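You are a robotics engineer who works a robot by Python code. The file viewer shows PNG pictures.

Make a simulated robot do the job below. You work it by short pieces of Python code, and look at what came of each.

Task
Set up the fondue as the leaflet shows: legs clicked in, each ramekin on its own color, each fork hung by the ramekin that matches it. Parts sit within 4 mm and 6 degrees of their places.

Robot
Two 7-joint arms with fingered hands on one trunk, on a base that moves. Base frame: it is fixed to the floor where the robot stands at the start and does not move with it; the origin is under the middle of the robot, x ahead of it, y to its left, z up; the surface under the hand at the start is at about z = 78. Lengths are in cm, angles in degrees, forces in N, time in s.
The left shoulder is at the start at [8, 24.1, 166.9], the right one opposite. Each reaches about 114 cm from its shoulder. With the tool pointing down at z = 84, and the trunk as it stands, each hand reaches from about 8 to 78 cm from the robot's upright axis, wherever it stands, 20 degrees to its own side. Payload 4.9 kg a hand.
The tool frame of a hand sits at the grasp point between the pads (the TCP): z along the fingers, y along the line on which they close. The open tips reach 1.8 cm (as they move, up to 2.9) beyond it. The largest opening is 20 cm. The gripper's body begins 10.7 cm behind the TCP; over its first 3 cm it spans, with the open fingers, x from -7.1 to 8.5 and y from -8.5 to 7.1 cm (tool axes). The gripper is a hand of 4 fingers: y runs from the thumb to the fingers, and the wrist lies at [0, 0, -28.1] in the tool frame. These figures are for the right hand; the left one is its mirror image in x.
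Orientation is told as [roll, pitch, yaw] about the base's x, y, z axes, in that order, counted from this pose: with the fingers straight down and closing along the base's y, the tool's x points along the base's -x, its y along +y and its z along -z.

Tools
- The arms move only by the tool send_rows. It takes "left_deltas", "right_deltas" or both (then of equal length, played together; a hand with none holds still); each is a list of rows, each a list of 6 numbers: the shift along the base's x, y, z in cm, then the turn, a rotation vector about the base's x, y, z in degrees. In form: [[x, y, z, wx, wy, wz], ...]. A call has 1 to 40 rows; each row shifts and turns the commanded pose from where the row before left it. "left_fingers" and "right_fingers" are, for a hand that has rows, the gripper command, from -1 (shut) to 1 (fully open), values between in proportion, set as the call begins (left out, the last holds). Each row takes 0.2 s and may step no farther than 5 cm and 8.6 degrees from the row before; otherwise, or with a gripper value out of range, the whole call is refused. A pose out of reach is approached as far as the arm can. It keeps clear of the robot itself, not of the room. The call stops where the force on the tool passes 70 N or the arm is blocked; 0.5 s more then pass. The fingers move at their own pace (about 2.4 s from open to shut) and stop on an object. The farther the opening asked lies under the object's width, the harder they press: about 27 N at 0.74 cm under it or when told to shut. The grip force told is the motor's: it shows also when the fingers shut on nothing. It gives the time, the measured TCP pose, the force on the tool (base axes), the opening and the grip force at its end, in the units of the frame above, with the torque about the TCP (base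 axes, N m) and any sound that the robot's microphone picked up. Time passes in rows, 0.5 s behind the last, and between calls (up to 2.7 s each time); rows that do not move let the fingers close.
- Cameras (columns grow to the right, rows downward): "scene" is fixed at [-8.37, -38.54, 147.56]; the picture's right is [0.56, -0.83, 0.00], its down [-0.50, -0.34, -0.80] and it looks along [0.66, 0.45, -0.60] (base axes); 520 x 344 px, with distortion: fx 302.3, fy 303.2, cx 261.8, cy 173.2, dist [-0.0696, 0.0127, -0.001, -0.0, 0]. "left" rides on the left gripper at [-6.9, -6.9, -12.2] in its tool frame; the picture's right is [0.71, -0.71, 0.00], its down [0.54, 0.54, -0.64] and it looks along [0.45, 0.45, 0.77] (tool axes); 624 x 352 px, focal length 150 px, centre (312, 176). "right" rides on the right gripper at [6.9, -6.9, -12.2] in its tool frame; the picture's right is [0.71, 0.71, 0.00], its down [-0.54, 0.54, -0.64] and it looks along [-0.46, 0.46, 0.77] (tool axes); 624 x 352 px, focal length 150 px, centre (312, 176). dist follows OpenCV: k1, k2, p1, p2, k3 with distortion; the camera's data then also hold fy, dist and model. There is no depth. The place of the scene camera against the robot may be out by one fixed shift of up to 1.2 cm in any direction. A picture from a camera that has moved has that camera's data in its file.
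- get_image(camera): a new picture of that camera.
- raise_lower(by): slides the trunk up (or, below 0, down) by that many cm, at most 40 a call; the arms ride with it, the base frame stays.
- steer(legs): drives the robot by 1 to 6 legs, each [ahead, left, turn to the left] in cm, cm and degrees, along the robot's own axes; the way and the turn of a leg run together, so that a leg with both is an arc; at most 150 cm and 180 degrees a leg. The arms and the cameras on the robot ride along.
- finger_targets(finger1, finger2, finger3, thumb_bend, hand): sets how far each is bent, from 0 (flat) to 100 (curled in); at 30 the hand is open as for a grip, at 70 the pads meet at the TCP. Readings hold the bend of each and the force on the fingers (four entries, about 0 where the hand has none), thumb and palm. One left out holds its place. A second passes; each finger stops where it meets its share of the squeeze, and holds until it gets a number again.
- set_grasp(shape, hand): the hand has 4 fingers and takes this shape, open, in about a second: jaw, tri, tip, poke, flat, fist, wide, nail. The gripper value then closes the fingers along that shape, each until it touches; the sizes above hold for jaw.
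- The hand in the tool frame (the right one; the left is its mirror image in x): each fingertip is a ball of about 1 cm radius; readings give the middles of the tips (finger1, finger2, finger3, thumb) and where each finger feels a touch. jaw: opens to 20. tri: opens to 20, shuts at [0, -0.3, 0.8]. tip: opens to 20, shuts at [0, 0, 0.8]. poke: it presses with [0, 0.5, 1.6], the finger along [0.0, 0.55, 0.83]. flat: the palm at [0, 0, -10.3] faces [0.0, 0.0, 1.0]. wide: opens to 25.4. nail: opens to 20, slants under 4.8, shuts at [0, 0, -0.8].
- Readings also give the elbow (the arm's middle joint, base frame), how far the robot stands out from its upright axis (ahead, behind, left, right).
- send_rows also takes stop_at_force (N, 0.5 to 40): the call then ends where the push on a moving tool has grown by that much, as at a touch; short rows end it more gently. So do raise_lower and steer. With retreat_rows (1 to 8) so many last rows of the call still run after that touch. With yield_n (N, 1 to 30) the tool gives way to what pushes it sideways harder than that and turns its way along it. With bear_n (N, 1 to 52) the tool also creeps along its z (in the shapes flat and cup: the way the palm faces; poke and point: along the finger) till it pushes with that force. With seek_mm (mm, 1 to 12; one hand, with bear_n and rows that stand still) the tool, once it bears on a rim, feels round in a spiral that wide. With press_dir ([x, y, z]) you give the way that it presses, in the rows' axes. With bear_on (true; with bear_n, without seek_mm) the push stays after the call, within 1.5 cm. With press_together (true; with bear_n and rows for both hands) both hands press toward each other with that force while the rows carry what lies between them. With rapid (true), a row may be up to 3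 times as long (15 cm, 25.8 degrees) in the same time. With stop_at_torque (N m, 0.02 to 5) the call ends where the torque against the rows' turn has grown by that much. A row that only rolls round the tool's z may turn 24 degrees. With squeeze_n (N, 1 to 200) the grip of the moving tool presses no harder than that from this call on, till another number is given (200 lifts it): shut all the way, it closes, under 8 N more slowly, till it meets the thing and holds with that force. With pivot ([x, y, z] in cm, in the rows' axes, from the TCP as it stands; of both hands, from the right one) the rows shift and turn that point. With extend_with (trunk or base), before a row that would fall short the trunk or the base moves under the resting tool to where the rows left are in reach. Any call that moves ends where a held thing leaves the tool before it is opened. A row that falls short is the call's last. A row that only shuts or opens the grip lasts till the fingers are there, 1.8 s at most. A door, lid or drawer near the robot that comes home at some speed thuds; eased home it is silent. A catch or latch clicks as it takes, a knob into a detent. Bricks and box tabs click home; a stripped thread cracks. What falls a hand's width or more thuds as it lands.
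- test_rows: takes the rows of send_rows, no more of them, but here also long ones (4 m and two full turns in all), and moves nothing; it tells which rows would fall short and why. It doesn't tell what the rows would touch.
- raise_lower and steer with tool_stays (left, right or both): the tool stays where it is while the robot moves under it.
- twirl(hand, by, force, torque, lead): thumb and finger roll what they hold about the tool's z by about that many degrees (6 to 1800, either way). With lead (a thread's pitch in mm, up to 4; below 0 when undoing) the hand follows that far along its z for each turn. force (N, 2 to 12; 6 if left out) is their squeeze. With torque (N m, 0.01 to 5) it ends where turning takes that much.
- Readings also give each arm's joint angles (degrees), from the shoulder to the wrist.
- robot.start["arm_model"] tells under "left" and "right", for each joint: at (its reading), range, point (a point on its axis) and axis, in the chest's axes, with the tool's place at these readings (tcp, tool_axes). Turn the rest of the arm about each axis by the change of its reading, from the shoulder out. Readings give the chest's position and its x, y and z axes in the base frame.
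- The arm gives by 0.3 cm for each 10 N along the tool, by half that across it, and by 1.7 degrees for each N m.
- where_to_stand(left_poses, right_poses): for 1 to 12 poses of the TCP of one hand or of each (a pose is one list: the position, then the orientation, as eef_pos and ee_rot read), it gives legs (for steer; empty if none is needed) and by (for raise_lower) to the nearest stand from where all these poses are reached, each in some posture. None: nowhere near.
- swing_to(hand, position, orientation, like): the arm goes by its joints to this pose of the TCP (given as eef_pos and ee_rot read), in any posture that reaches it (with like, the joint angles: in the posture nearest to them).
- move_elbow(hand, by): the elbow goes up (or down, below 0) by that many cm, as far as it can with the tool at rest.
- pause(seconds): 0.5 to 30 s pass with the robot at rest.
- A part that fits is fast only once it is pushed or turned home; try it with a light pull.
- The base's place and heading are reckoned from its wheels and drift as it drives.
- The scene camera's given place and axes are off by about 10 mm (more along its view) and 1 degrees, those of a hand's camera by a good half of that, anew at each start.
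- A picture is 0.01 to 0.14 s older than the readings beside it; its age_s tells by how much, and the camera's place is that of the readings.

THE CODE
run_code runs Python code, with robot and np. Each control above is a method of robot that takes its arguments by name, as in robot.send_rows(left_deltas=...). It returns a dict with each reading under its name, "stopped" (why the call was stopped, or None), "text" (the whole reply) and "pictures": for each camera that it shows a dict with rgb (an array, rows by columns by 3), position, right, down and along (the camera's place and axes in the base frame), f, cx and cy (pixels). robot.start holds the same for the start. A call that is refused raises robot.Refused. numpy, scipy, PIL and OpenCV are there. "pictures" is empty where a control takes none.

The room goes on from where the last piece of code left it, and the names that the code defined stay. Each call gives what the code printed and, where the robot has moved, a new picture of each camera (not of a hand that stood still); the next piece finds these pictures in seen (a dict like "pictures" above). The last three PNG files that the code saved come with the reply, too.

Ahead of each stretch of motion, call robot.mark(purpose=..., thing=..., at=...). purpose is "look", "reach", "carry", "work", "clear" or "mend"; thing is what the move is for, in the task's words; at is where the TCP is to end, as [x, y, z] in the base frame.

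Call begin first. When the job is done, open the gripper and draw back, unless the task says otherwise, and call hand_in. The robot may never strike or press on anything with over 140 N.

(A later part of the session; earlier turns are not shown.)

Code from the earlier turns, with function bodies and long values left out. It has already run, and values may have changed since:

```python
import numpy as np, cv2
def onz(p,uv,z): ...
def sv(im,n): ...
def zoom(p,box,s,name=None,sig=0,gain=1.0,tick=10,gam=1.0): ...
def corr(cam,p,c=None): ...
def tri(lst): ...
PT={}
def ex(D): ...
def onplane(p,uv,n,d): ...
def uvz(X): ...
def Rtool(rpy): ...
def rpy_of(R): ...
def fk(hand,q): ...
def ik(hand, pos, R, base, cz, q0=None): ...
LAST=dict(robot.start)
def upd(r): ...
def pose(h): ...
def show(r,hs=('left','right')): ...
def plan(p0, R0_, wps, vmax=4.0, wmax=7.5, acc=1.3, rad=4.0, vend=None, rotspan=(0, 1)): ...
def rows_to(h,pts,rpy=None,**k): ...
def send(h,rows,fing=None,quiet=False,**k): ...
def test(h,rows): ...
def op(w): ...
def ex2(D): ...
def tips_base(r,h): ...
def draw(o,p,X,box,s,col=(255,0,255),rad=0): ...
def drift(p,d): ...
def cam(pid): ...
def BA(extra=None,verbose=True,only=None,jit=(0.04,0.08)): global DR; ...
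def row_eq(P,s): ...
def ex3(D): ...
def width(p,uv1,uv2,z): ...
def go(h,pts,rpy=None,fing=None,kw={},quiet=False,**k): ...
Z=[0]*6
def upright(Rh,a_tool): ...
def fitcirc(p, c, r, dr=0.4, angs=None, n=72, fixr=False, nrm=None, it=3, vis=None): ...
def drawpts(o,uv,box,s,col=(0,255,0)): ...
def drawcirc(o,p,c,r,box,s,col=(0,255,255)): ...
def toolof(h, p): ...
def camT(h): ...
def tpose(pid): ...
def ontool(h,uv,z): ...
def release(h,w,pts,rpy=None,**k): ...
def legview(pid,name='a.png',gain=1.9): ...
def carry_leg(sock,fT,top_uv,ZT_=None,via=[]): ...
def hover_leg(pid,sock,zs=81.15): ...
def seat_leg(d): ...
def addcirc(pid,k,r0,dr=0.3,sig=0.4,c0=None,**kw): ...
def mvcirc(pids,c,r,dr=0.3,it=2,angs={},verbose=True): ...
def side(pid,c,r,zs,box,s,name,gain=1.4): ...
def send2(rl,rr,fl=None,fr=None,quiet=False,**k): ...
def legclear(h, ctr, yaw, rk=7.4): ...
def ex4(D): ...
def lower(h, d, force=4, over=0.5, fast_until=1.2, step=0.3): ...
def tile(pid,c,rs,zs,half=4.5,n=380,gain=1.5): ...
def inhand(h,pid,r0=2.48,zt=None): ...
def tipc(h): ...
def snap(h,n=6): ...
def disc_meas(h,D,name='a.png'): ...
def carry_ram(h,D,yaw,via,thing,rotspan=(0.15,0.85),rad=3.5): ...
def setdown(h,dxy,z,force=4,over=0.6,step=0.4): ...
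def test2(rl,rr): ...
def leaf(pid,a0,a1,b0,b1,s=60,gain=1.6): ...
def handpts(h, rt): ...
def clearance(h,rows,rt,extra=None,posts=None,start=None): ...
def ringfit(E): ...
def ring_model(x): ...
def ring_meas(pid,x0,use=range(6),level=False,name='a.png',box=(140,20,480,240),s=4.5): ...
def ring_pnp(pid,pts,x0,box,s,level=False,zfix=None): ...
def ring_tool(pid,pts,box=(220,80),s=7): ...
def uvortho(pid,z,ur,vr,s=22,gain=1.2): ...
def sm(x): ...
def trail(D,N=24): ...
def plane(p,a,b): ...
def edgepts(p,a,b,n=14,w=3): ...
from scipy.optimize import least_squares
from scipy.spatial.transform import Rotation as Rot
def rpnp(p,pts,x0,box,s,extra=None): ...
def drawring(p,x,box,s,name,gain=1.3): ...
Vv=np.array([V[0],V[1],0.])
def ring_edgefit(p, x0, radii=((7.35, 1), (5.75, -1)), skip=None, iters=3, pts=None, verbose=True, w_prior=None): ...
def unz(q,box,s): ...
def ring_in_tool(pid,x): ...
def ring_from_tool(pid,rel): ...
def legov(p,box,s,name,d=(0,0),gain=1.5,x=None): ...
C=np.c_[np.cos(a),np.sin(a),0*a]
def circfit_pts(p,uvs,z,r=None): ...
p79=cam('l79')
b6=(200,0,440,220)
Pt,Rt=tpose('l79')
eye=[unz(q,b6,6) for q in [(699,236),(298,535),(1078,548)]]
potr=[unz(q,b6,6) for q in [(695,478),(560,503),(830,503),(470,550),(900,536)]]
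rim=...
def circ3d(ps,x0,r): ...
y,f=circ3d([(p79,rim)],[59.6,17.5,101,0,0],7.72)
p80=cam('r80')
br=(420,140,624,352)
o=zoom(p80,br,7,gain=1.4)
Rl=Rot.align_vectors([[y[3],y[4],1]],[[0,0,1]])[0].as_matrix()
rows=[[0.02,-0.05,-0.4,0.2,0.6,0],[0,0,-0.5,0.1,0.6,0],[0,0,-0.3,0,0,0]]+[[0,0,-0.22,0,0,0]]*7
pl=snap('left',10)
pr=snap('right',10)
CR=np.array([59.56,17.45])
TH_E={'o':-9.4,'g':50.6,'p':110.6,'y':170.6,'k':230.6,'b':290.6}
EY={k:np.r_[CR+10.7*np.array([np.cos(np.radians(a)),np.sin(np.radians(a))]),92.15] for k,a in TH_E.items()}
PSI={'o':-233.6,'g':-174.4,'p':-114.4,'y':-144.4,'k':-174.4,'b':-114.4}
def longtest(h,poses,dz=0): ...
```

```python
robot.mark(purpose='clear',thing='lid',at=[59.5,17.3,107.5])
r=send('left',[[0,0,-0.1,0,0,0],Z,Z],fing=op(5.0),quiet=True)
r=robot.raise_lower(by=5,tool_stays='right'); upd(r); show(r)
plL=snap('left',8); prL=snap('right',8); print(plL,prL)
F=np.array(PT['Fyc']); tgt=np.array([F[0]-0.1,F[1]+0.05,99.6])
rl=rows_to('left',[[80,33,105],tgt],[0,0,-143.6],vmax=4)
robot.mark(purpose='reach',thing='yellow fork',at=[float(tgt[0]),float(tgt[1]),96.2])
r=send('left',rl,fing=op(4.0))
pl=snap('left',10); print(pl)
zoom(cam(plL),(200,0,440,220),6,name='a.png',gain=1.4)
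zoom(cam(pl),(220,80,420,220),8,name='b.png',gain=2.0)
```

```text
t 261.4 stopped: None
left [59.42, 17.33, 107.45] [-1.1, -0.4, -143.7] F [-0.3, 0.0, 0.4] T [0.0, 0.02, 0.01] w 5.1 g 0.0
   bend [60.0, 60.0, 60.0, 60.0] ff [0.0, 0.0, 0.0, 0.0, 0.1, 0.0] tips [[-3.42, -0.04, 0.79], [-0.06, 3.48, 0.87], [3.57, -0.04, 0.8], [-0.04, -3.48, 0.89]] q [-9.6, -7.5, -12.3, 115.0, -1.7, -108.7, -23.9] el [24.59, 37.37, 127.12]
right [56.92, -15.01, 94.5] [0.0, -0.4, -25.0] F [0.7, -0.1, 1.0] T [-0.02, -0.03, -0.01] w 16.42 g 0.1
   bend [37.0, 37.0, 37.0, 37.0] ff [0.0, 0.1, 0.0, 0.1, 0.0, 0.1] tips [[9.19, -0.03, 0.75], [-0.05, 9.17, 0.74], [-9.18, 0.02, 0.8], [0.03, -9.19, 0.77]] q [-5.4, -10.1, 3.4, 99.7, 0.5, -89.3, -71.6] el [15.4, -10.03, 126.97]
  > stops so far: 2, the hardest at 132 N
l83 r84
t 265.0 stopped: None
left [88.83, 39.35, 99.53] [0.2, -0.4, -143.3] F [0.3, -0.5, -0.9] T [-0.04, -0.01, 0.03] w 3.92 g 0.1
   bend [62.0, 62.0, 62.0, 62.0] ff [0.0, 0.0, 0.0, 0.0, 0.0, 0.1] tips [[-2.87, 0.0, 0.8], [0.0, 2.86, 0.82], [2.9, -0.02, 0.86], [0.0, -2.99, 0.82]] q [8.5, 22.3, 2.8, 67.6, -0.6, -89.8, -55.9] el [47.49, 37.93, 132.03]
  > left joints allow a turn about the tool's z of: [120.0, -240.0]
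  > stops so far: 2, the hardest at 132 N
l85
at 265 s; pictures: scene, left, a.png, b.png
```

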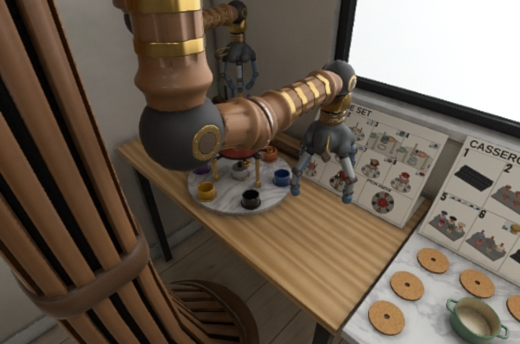

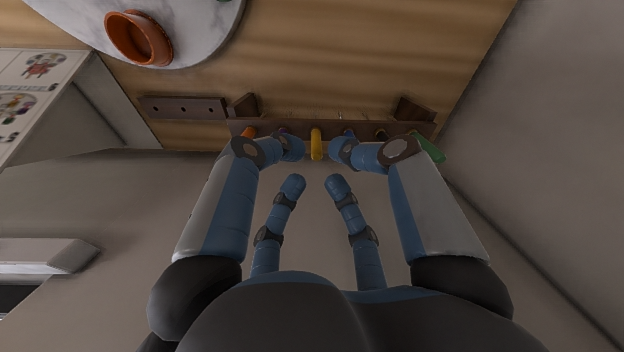

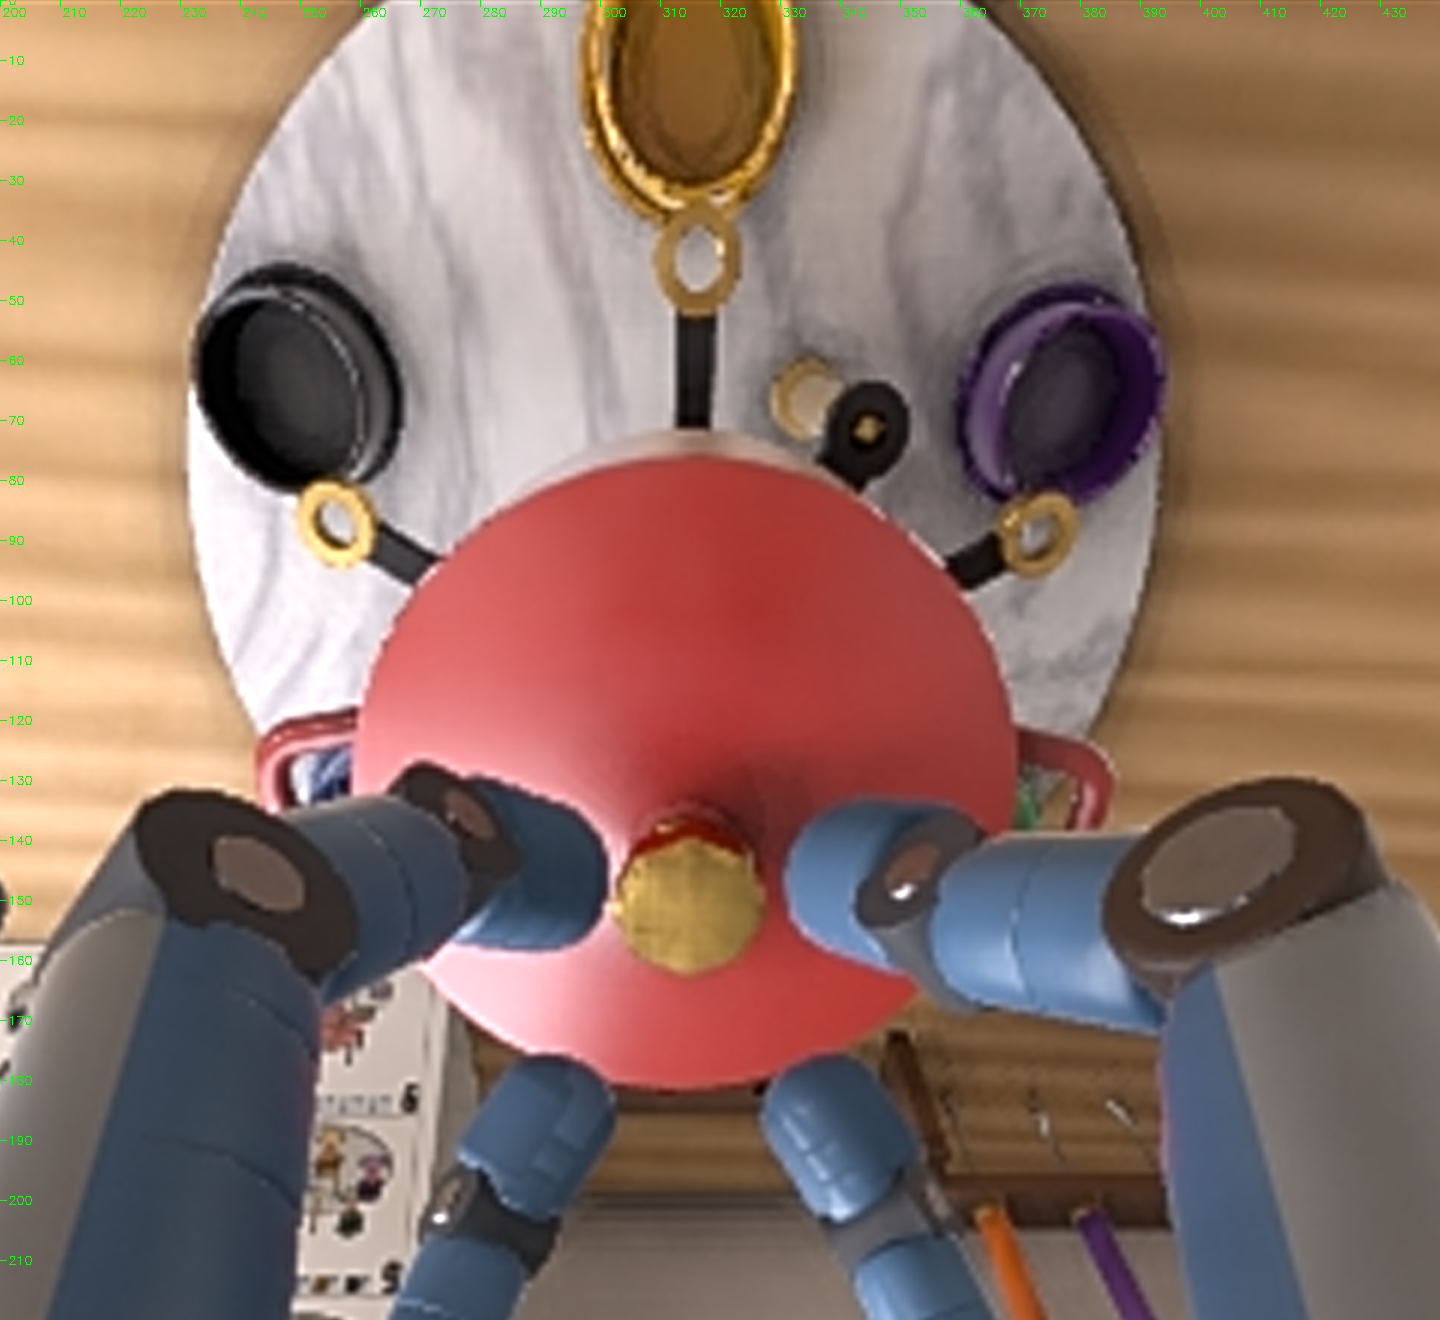

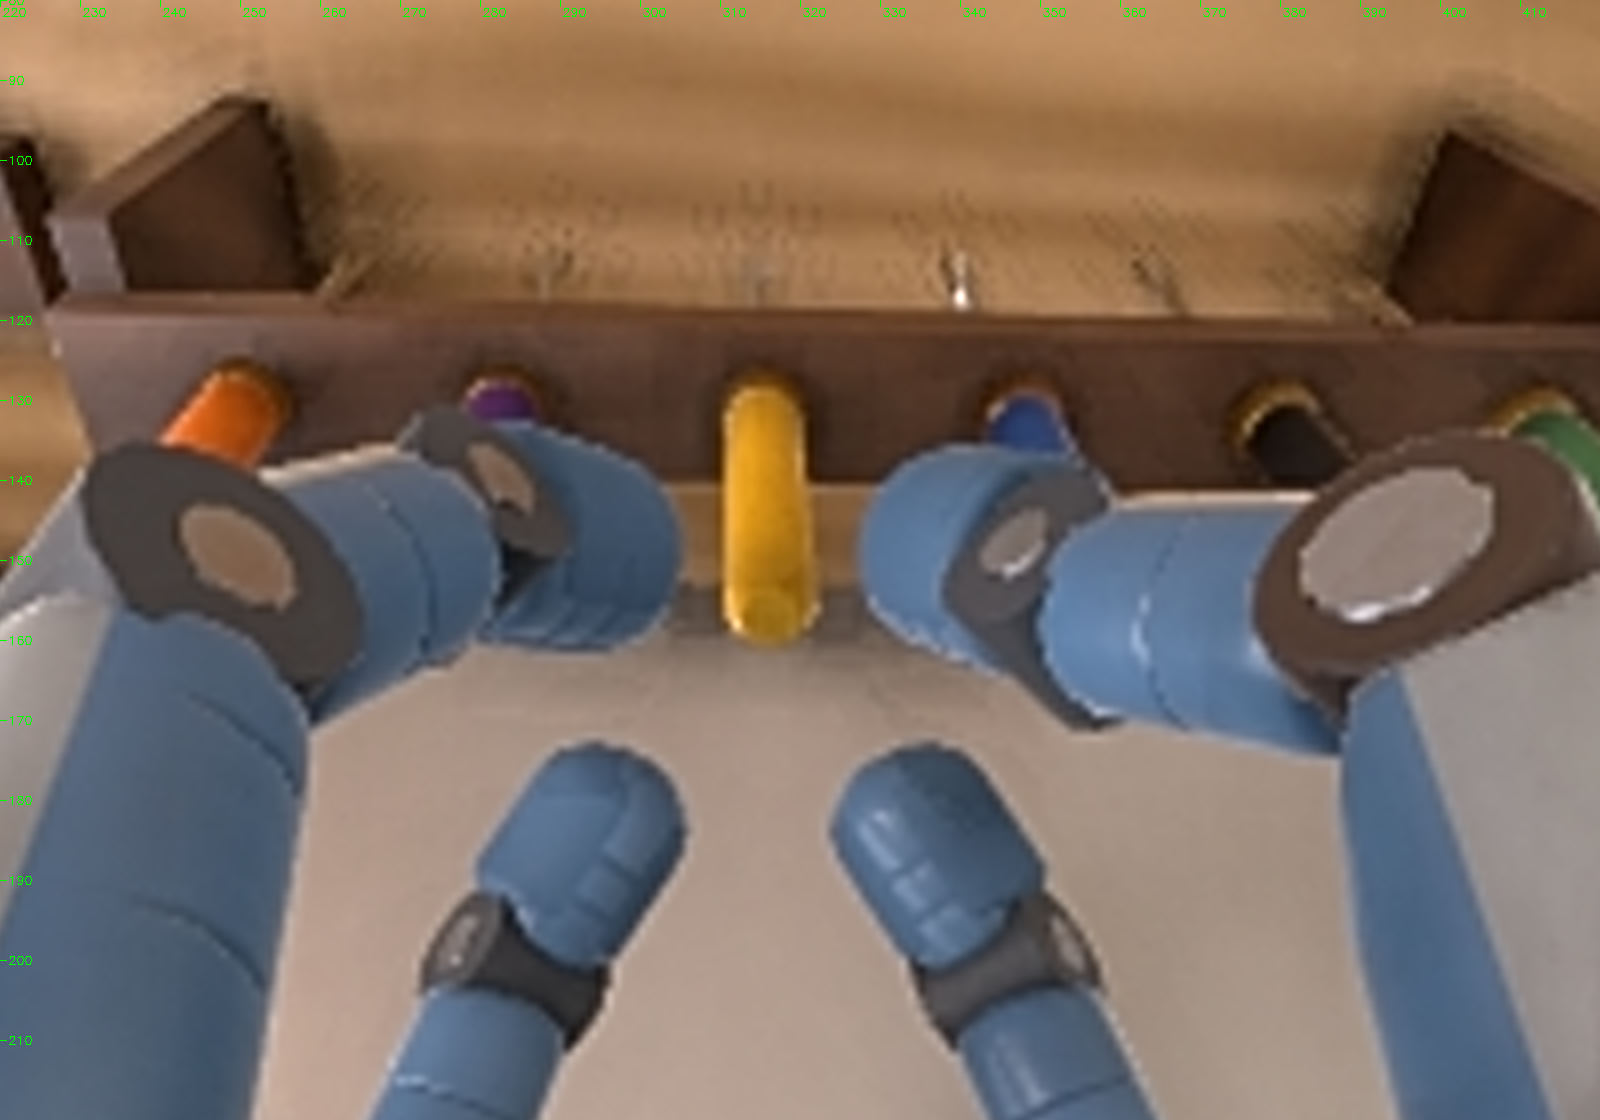

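```python
p85=cam('l85'); b=(220,80,420,220); Pt,Rt=tpose('l85'); print(Pt)
for z in (96.1,96.3,96.5): 
    X=onz(p85,unz((771,611),b,8),z); print(z,X.round(2),(Rt.T@(X-Pt)).round(2))
F=np.array(PT['Fyc'])
o=zoom(p85,(280,100,350,170),18,gain=2.0)
for z,r0,col in ((96.3,0.4,(255,0,0)),(95.8,0.68,(0,0,255)),(89.05,0.85,(0,255,0))):
    draw(o,p85,np.r_[F[:2],z]+C[::2]*r0,(280,100,350,170),18,col=col)
for z in (79,80,81,82): draw(o,p85,np.array([np.r_[F[:2],z]+s_*0.4*Vv for s_ in (-1,1)]),(280,100,350,170),18,col=(255,0,255))
sv(o,'a.png')
# tine tips from two views
p77=cam('l77')
o=zoom(p77,(280,190,345,260),18,gain=2.2)
for k in 'yb':
    F_=np.array(PT['F%sc'%k])
    for z in (79,80,81,82): draw(o,p77,np.array([np.r_[F_[:2],z]+s_*0.4*Vv for s_ in (-1,1)]),(280,190,345,260),18,col=(255,0,255))
sv(o,'b.png')
```

```text
[88.8918729  39.34232381 99.63375966]
96.1 [89.   39.48 96.1 ] [ 0.19 -0.06  3.53]
96.3 [88.87 39.49 96.3 ] [ 0.09 -0.15  3.33]
96.5 [88.74 39.5  96.5 ] [-0.   -0.23  3.13]
at 265 s; pictures: a.png, b.png
```

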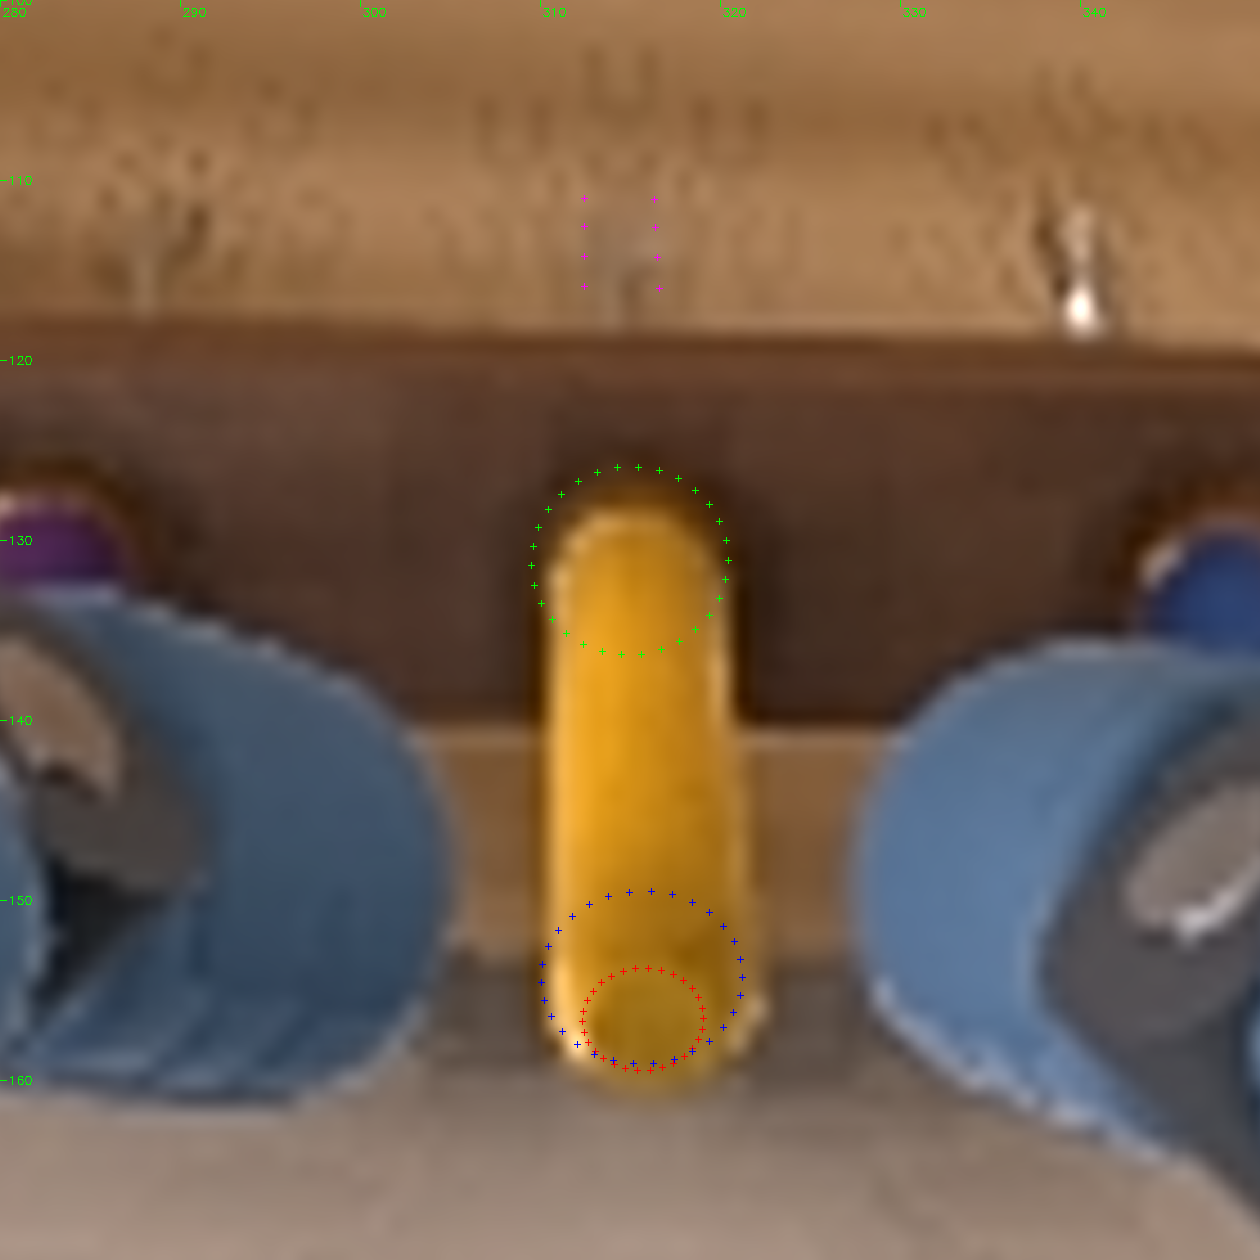

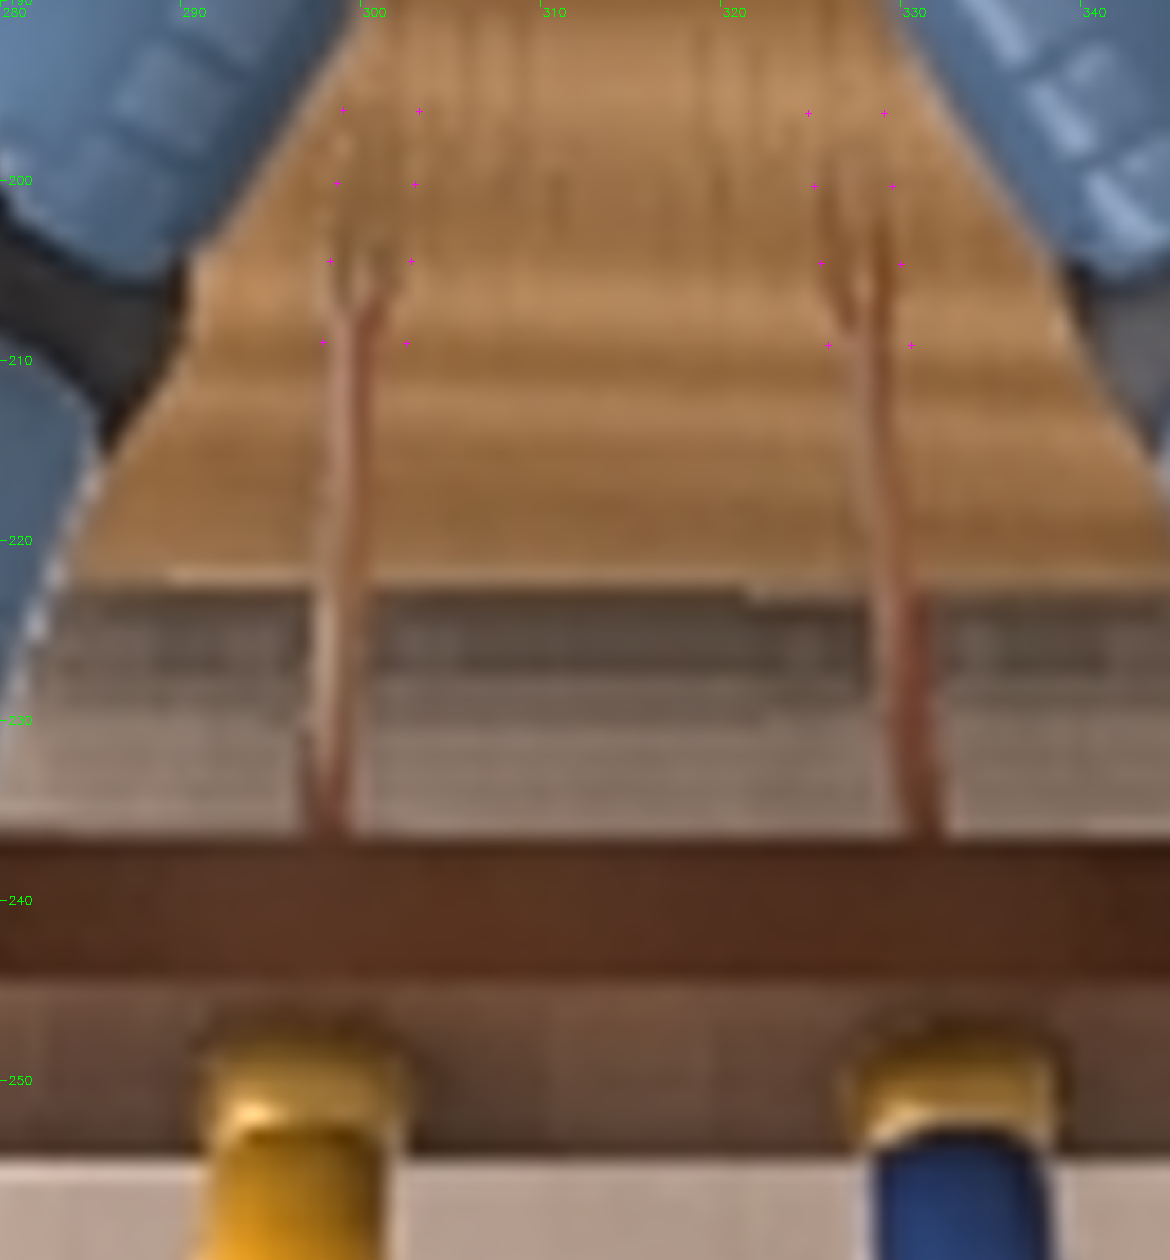

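```python
rows=[[0.02,0.06,-0.7,0,0,0],[0.01,0.06,-1.3,0,0,0],[0,0,-0.95,0,0,0],[0,0,-0.35,0,0,0]]
r=send('left',rows,fing=op(3.2),quiet=True)
r=send('left',[Z]*6,fing=-1,squeeze_n=10)
plA=snap('left',8)
robot.mark(purpose='carry',thing='yellow fork',at=[float(EY['y'][0]),float(EY['y'][1]),99.6])
r=send('left',[[0,0,0.4,0,0,0],[0,0,1.0,0,0,0],[0,0,1.3,0,0,0],[0,0,1.0,0,0,0],[0,0,0.5,0,0,0]])
plB=snap('left',10); print(plA,plB)
def axisov(pid,name,box=(285,100,345,190),s=13,gain=2.2,line=None):
    p=cam(pid); Pt,Rt=tpose(pid); o=zoom(p,box,s,gain=gain)
    zs=np.array([0,2,4,7,10,13,16.6]); 
    X=np.array([Pt+Rt@(np.array([0,0,z]) if line is None else line[0]+line[1]*(z-line[0][2])) for z in zs]); draw(o,p,X,box,s,col=(255,0,255))
    if name: sv(o,name)
    return o
axisov(plA,'a.png'); axisov(plB,'b.png')
```

```text
t 268.8 stopped: None
left [88.84, 39.52, 96.13] [0.2, -0.4, -143.3] F [0.0, 0.4, -0.8] T [0.06, 0.03, 0.04] w 0.94 g 10.0
   bend [68.0, 69.0, 68.0, 68.0] ff [7.6, 9.5, 7.7, 0.1, 9.3, 0.1] tips [[-1.38, -0.02, 0.8], [0.0, 1.37, 0.77], [1.39, -0.04, 0.79], [-0.06, -1.38, 0.79]] q [8.8, 23.1, 2.8, 61.7, -0.7, -84.8, -56.0] el [48.07, 37.78, 132.42]
  > left_mean force: [-0.14, -0.03, 0.17]
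  > left_touch: [[-0.65, -0.01, 0.79], [0.02, 0.72, 0.78], [0.64, -0.02, 0.81], [0.05, -0.66, 0.82]]
  > right_mean force: [0.11, -0.01, 0.19]
  > left joints allow a turn about the tool's z of: [120.0, -240.0]
  > stops so far: 2, the hardest at 132 N
t 270.3 stopped: None
left [88.88, 39.65, 100.45] [0.3, -0.4, -143.3] F [-0.3, -0.7, -0.3] T [-0.02, 0.01, 0.0] w 0.94 g 10.2
   bend [68.0, 69.0, 68.0, 68.0] ff [7.7, 9.5, 7.7, 0.0, 9.2, 0.0] tips [[-1.38, -0.02, 0.8], [0.0, 1.37, 0.77], [1.39, -0.04, 0.79], [-0.06, -1.38, 0.79]] q [8.8, 22.3, 2.7, 68.8, -0.6, -91.0, -56.1] el [47.63, 38.0, 132.05]
  > left_touch: [[-0.7, -0.05, 0.82], [0.04, 0.69, 0.77], [0.67, 0.04, 0.77], [0.02, -0.76, 0.84]]
  > left joints allow a turn about the tool's z of: [120.0, -240.0]
  > stops so far: 2, the hardest at 132 N
l86 l87
at 270 s; pictures: scene, left, a.png, b.png
```

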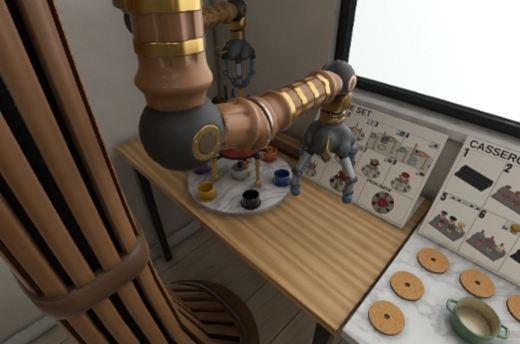

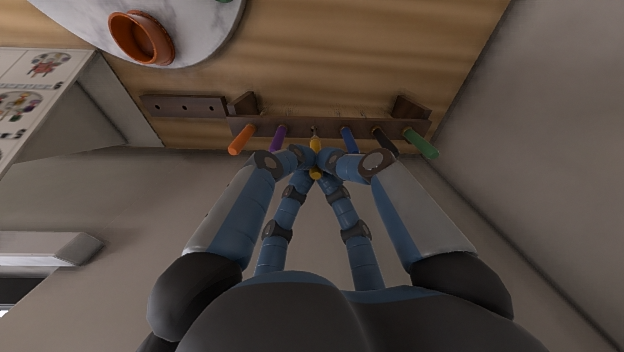

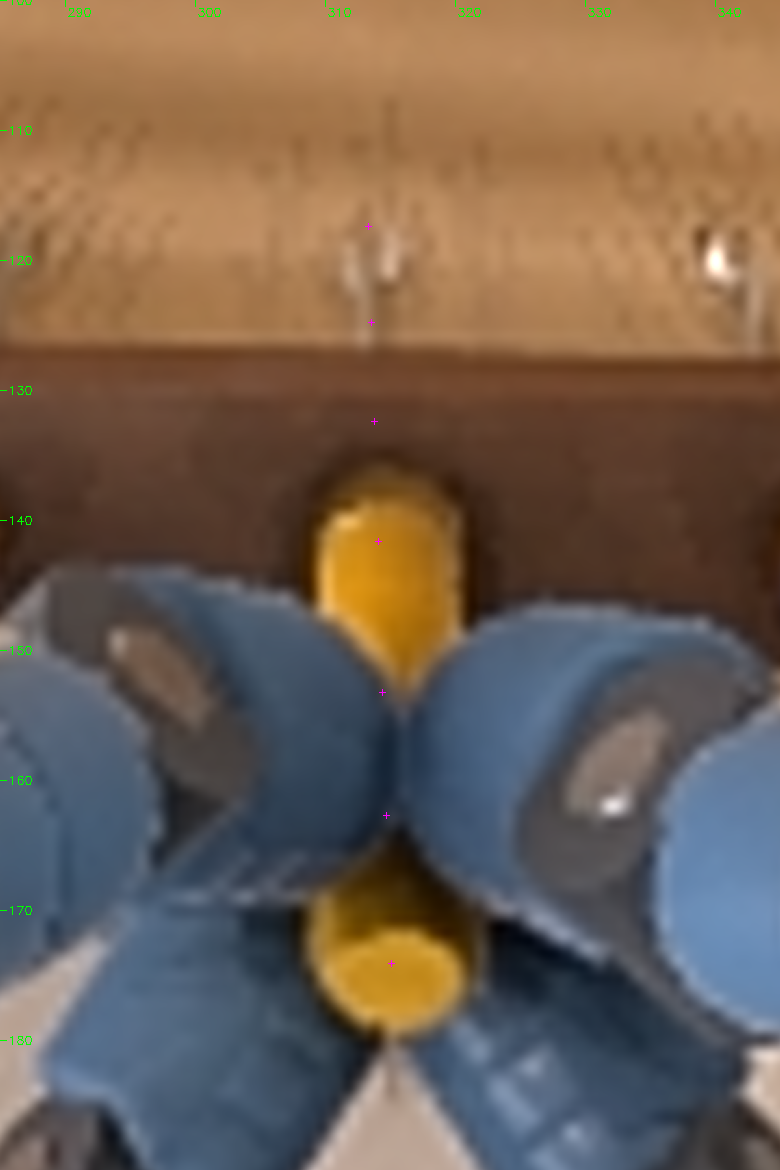

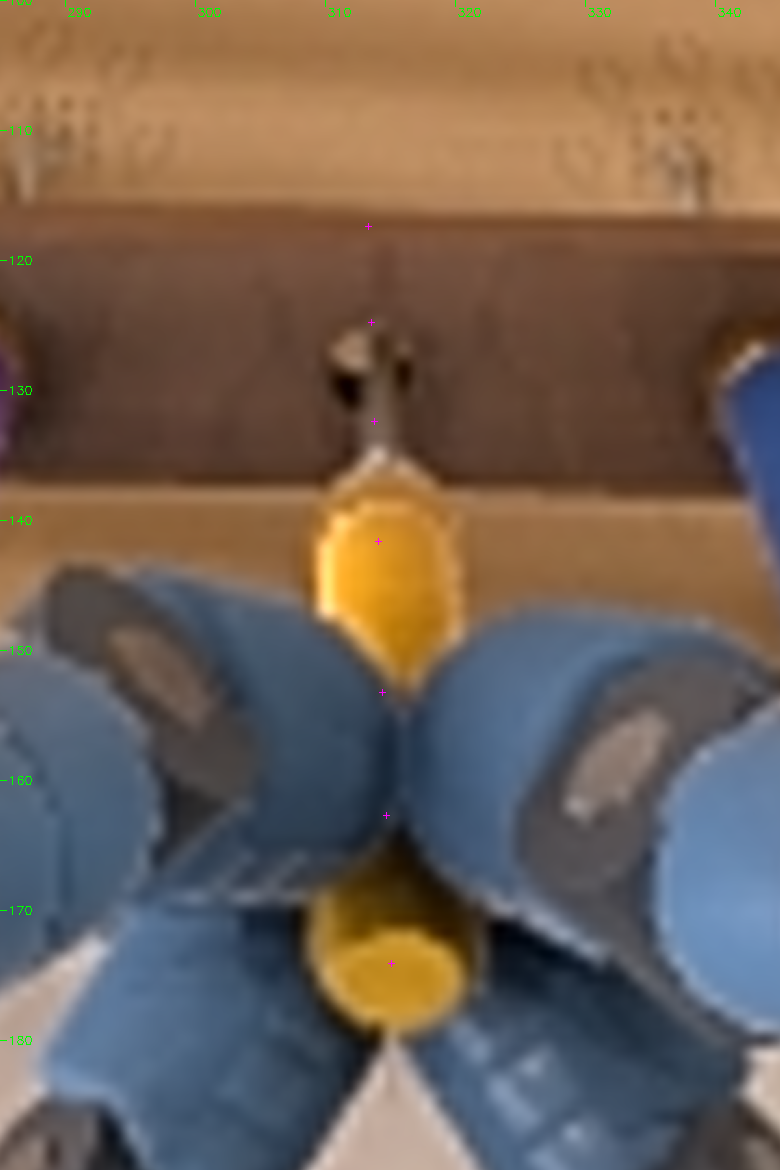

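```python
r=send('left',[[0,0,0.5,0,0,0]]*12,stop_at_force=4)
def carry(k,via,zh=109.5,vmax=4.0,off=(0,0),rs=None):
    e=EY[k]; PL=np.array(LAST['left_eef_pos']); tgt=np.array([e[0]+off[0],e[1]+off[1],zh])
    rl=rows_to('left',via+[tgt],[0,0,PSI[k]],vmax=vmax)
    path=np.vstack([PL,PL+np.cumsum(np.array(rl)[:,:3],0)])
    fine=np.vstack([np.linspace(a,b,6) for a,b in zip(path[:-1],path[1:])])
    d=np.linalg.norm(fine[:,:2]-CR,axis=1)
    hs=[CR+10.2*np.array([np.cos(np.radians(a)),np.sin(np.radians(a))]) for a in (70,80,90,250,260,270)]
    dh=min(np.linalg.norm(fine[:,:2]-h,axis=1).min() for h in hs)
    df=min([np.linalg.norm(fine[:,:2]-EY[j][:2],axis=1).min() for j in HUNG]+[99])
    dr=min([np.linalg.norm(fine[:,:2]-np.array(PT['F%sc'%j])[:2],axis=1).min() for j in 'opybkg' if j not in HUNG and j!=k]+[99])
    print('rows',len(rl),'min r',d.min().round(1),'handles',dh.round(1),'hung',round(df,1),'rack forks',round(dr,1),'min z near ring',fine[d<13,2].min().round(1))
    assert d.min()>10.2 and dh>2 and df>3 and dr>3.5 and fine[d<13,2].min()>zh-0.05
    return rl
HUNG=[]
if not r['stopped']:
    rl=carry('y',[[80,39.5,110.5],[62,32.5,110.5],[51,27,110.5]])
    test2(rl,[Z]*len(rl))
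    r=send('left',rl)
    pl=snap('left',12); pr=snap('right',12); print(pl,pr)
    axisov(pl,'a.png',box=(285,95,345,160),s=18,gain=1.5)
    zoom(cam(pr),(500,150,624,260),11,name='b.png',gain=1.4)
```

```text
t 273.0 stopped: None
left [88.93, 39.56, 106.49] [0.3, -0.2, -143.3] F [-0.2, -0.2, -0.1] T [0.03, 0.02, 0.0] w 0.95 g 10.0
   bend [68.0, 69.0, 68.0, 68.0] ff [8.3, 9.4, 7.9, 0.0, 9.2, 0.1] tips [[-1.38, -0.02, 0.8], [0.0, 1.37, 0.77], [1.39, -0.04, 0.79], [-0.06, -1.38, 0.79]] q [8.8, 22.1, 2.5, 77.4, -0.5, -99.4, -56.0] el [46.98, 37.95, 132.24]
  > left_touch: [[-0.69, -0.03, 0.74], [0.08, 0.76, 0.8], [0.61, 0.0, 0.79], [-0.02, -0.77, 0.77]]
  > left joints allow a turn about the tool's z of: [120.0, -270.0]
  > stops so far: 2, the hardest at 132 N
rows 16 min r 10.7 handles 3.3 hung 99 rack forks 4.8 min z near ring 109.5
16 min gap 38.0 every row is in reach
t 277.2 stopped: None
left [48.88, 19.23, 109.62] [-0.2, 0.1, -144.7] F [0.2, 0.0, -1.1] T [-0.01, 0.0, 0.03] w 0.95 g 9.7
   bend [68.0, 69.0, 69.0, 68.0] ff [8.7, 8.4, 8.8, 0.1, 9.4, 0.1] tips [[-1.38, -0.02, 0.8], [0.0, 1.37, 0.77], [1.38, -0.13, 0.81], [-0.06, -1.38, 0.79]] q [-4.5, -21.9, -19.4, 128.8, -7.7, -108.0, -26.0] el [13.44, 39.62, 128.82]
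  > left_touch: [[-0.71, 0.0, 0.86], [-0.03, 0.65, 0.83], [0.71, -0.09, 0.77], [0.03, -0.7, 0.86]]
  > left joints allow a turn about the tool's z of: [190.0, -30.0]
  > stops so far: 2, the hardest at 132 N
l88 r89
at 277 s; pictures: scene, left, a.png, b.png
```

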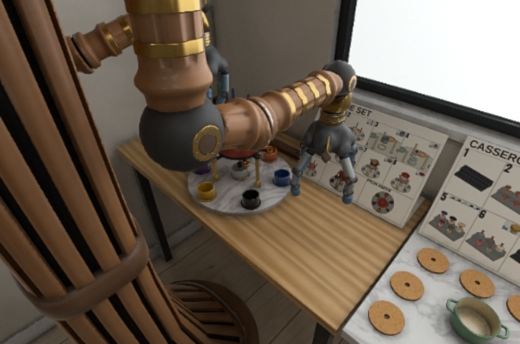

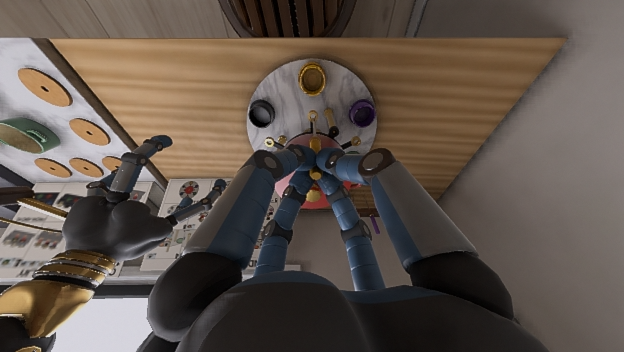

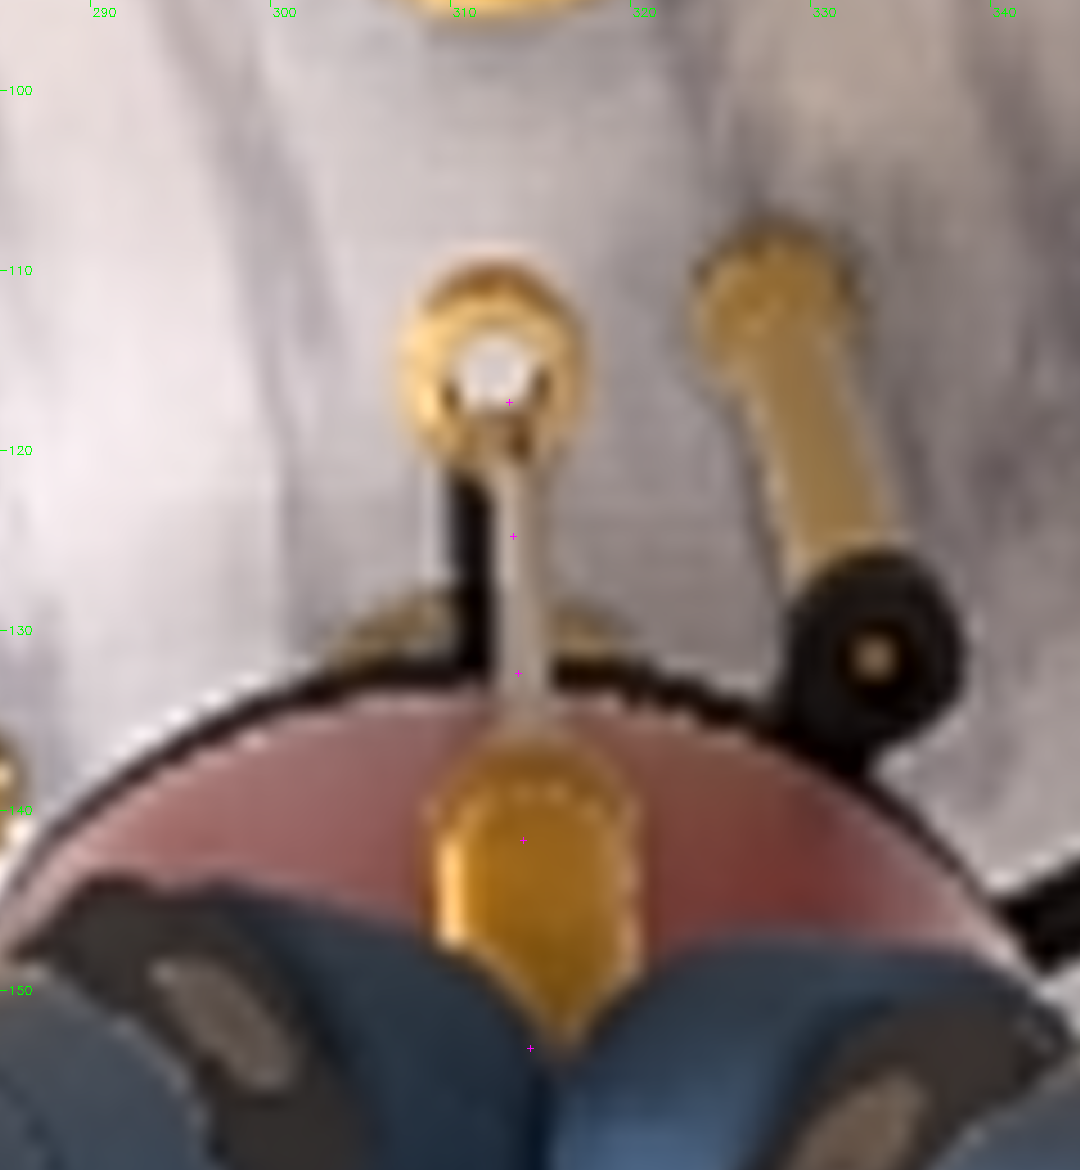

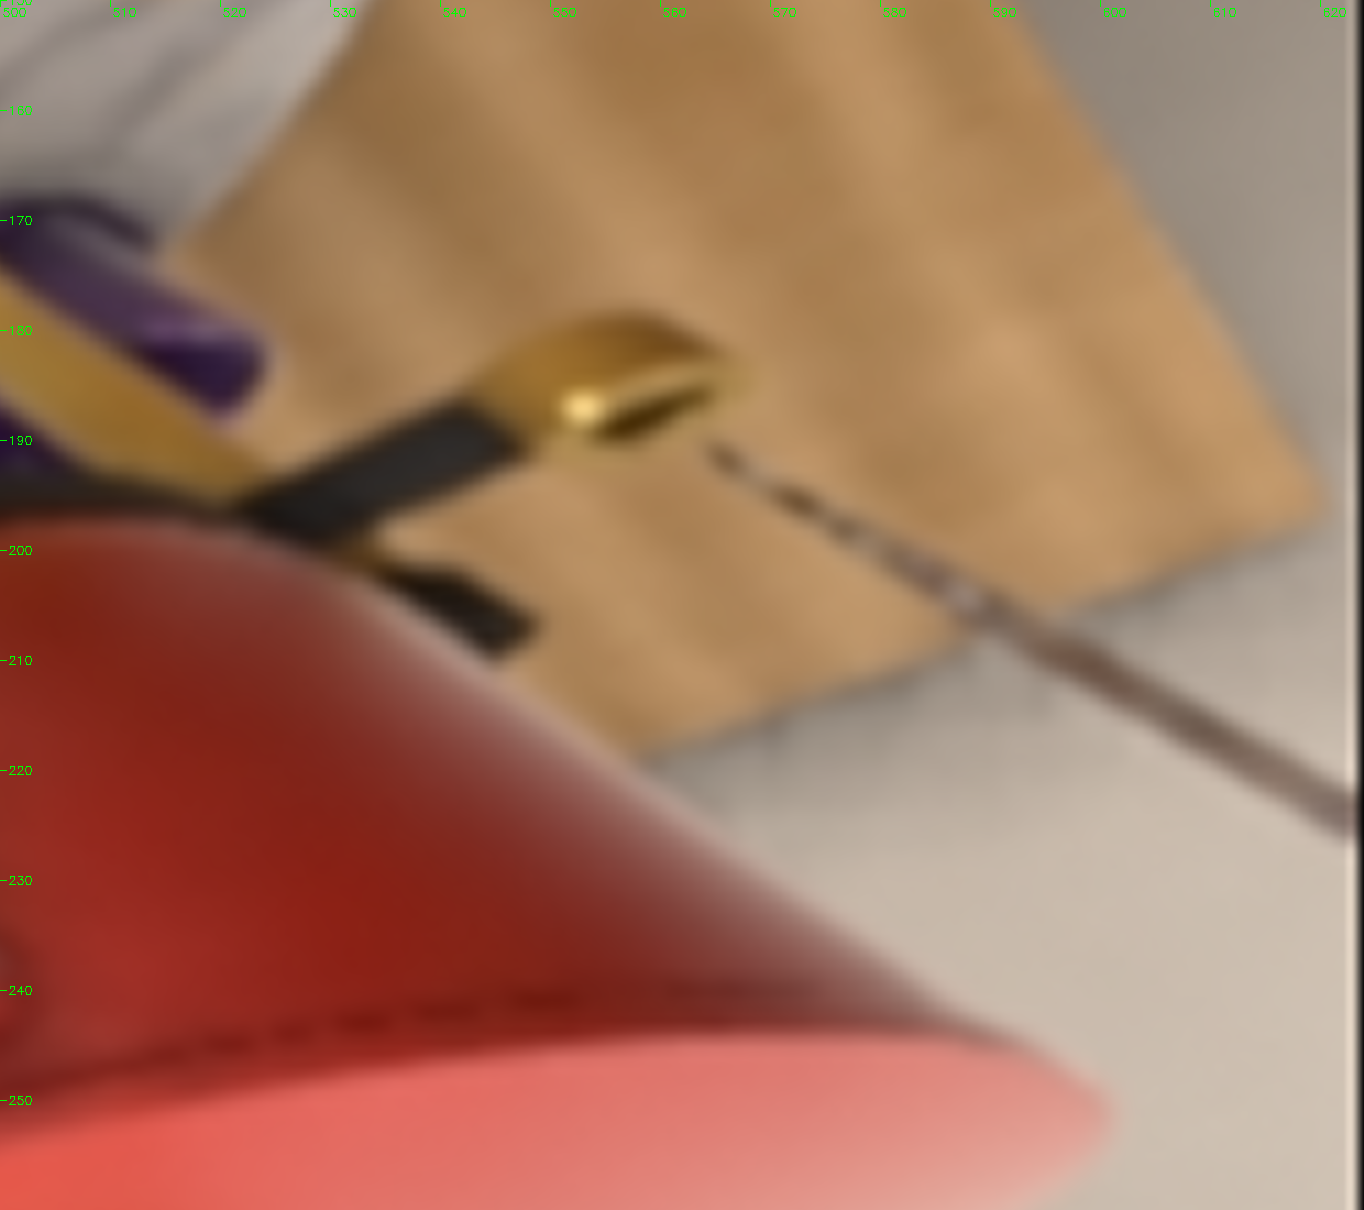

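```python
def forkline(pid,pts):
    # pts: image points on the shaft; assume fork passes the grip centre and lies in the plane across the camera azimuth
    p=cam(pid); Pt,Rt=tpose(pid); Cc=Rt.T@(np.array(p['position'])-Pt)
    a=np.array([1,1,0])/np.sqrt(2); lat=np.array([1,-1,0])/np.sqrt(2); out=[]
    for q in pts:
        d=Rt.T@(onz(p,q,80.)-np.array(p['position'])); t=-(Cc@a)/(d@a); X=Cc+t*d; out.append((X[2],X@lat))
    return np.array(out)
def fork_off(pid,eye,shaft,rad=0.0,ze=92.15):
    p=cam(pid); Pt,Rt=tpose(pid)
    E=Rt.T@(onz(p,eye,ze)-Pt); s_=forkline(pid,shaft); co=np.polyfit(s_[:,0],s_[:,1],1)
    lat=np.array([1,-1,0])/np.sqrt(2); a=np.array([1,1,0])/np.sqrt(2)
    f=np.polyval(co,E[2])*lat+rad*a; d=np.array([E[0],E[1],0])-f
    print('eyelet in tool',E.round(2),'shaft',s_.round(2).tolist(),'need lat %.2f away %.2f'%(d@lat,d@a),'base',(Rt@d).round(2))
    return (Rt@d)[:2]
b=(285,95,345,160)
d=fork_off('l88',unz((495,375),b,18),[unz(q,b,18) for q in [(517,500),(521,600),(525,690),(535,820)]])
p89=cam('r89'); br=(500,150,624,260)
Pe=onz(p89,unz((655,411),br,11),92.15); Cc=np.array(p89['position'])
n_=np.cross(onz(p89,unz((720,457),br,11),80.)-Cc,onz(p89,unz((1340,815),br,11),80.)-Cc); n_/=np.linalg.norm(n_)
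print('side view: eyelet off the fork plane',(n_*((Pe-Cc)@n_)).round(2))
```

```text
eyelet in tool [-0.22  0.11 17.47] shaft [[14.12, -0.03], [11.72, -0.02], [9.83, -0.01], [7.46, 0.03]] need lat -0.16 away -0.07 base [-0.1  -0.14 -0.  ]
side view: eyelet off the fork plane [-0.07  0.    0.  ]
at 277 s; pictures: none, as the robot has not moved
```

```python
rows=[[-0.08,-0.15,-0.15,0,0,0],[0,0,-0.3,0,0,0],[0,0,-0.35,0,0,0],[0,0,-0.4,0,0,0]]+[[0,0,-0.5,0,0,0]]*16
r=send('left',rows,stop_at_force=2.5)
pl=snap('left',12); pr=snap('right',12); print(pl,pr)
zoom(cam(pl),(260,100,370,210),10,name='a.png',gain=1.5)
zoom(cam(pr),(450,110,624,352),6,name='b.png',gain=1.4)
```

```text
t 281.6 stopped: None
left [48.84, 19.12, 100.34] [-0.2, 0.1, -144.7] F [0.0, 0.1, -0.5] T [0.01, -0.01, 0.01] w 1.0 g 9.4
   bend [68.0, 69.0, 69.0, 68.0] ff [8.7, 8.5, 9.1, 0.0, 9.3, 0.0] tips [[-1.38, -0.02, 0.8], [0.0, 1.37, 0.77], [1.43, -0.01, 0.79], [-0.06, -1.38, 0.79]] q [-4.6, -23.1, -17.7, 116.7, -7.1, -94.8, -25.8] el [12.65, 39.69, 128.94]
  > left_touch: [[-0.61, 0.0, 0.81], [0.0, 0.7, 0.74], [0.7, -0.02, 0.77], [-0.07, -0.64, 0.78]]
  > left joints allow a turn about the tool's z of: [190.0, -30.0]
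  > stops so far: 2, the hardest at 132 N
l90 r91
at 282 s; pictures: scene, left, a.png, b.png
```

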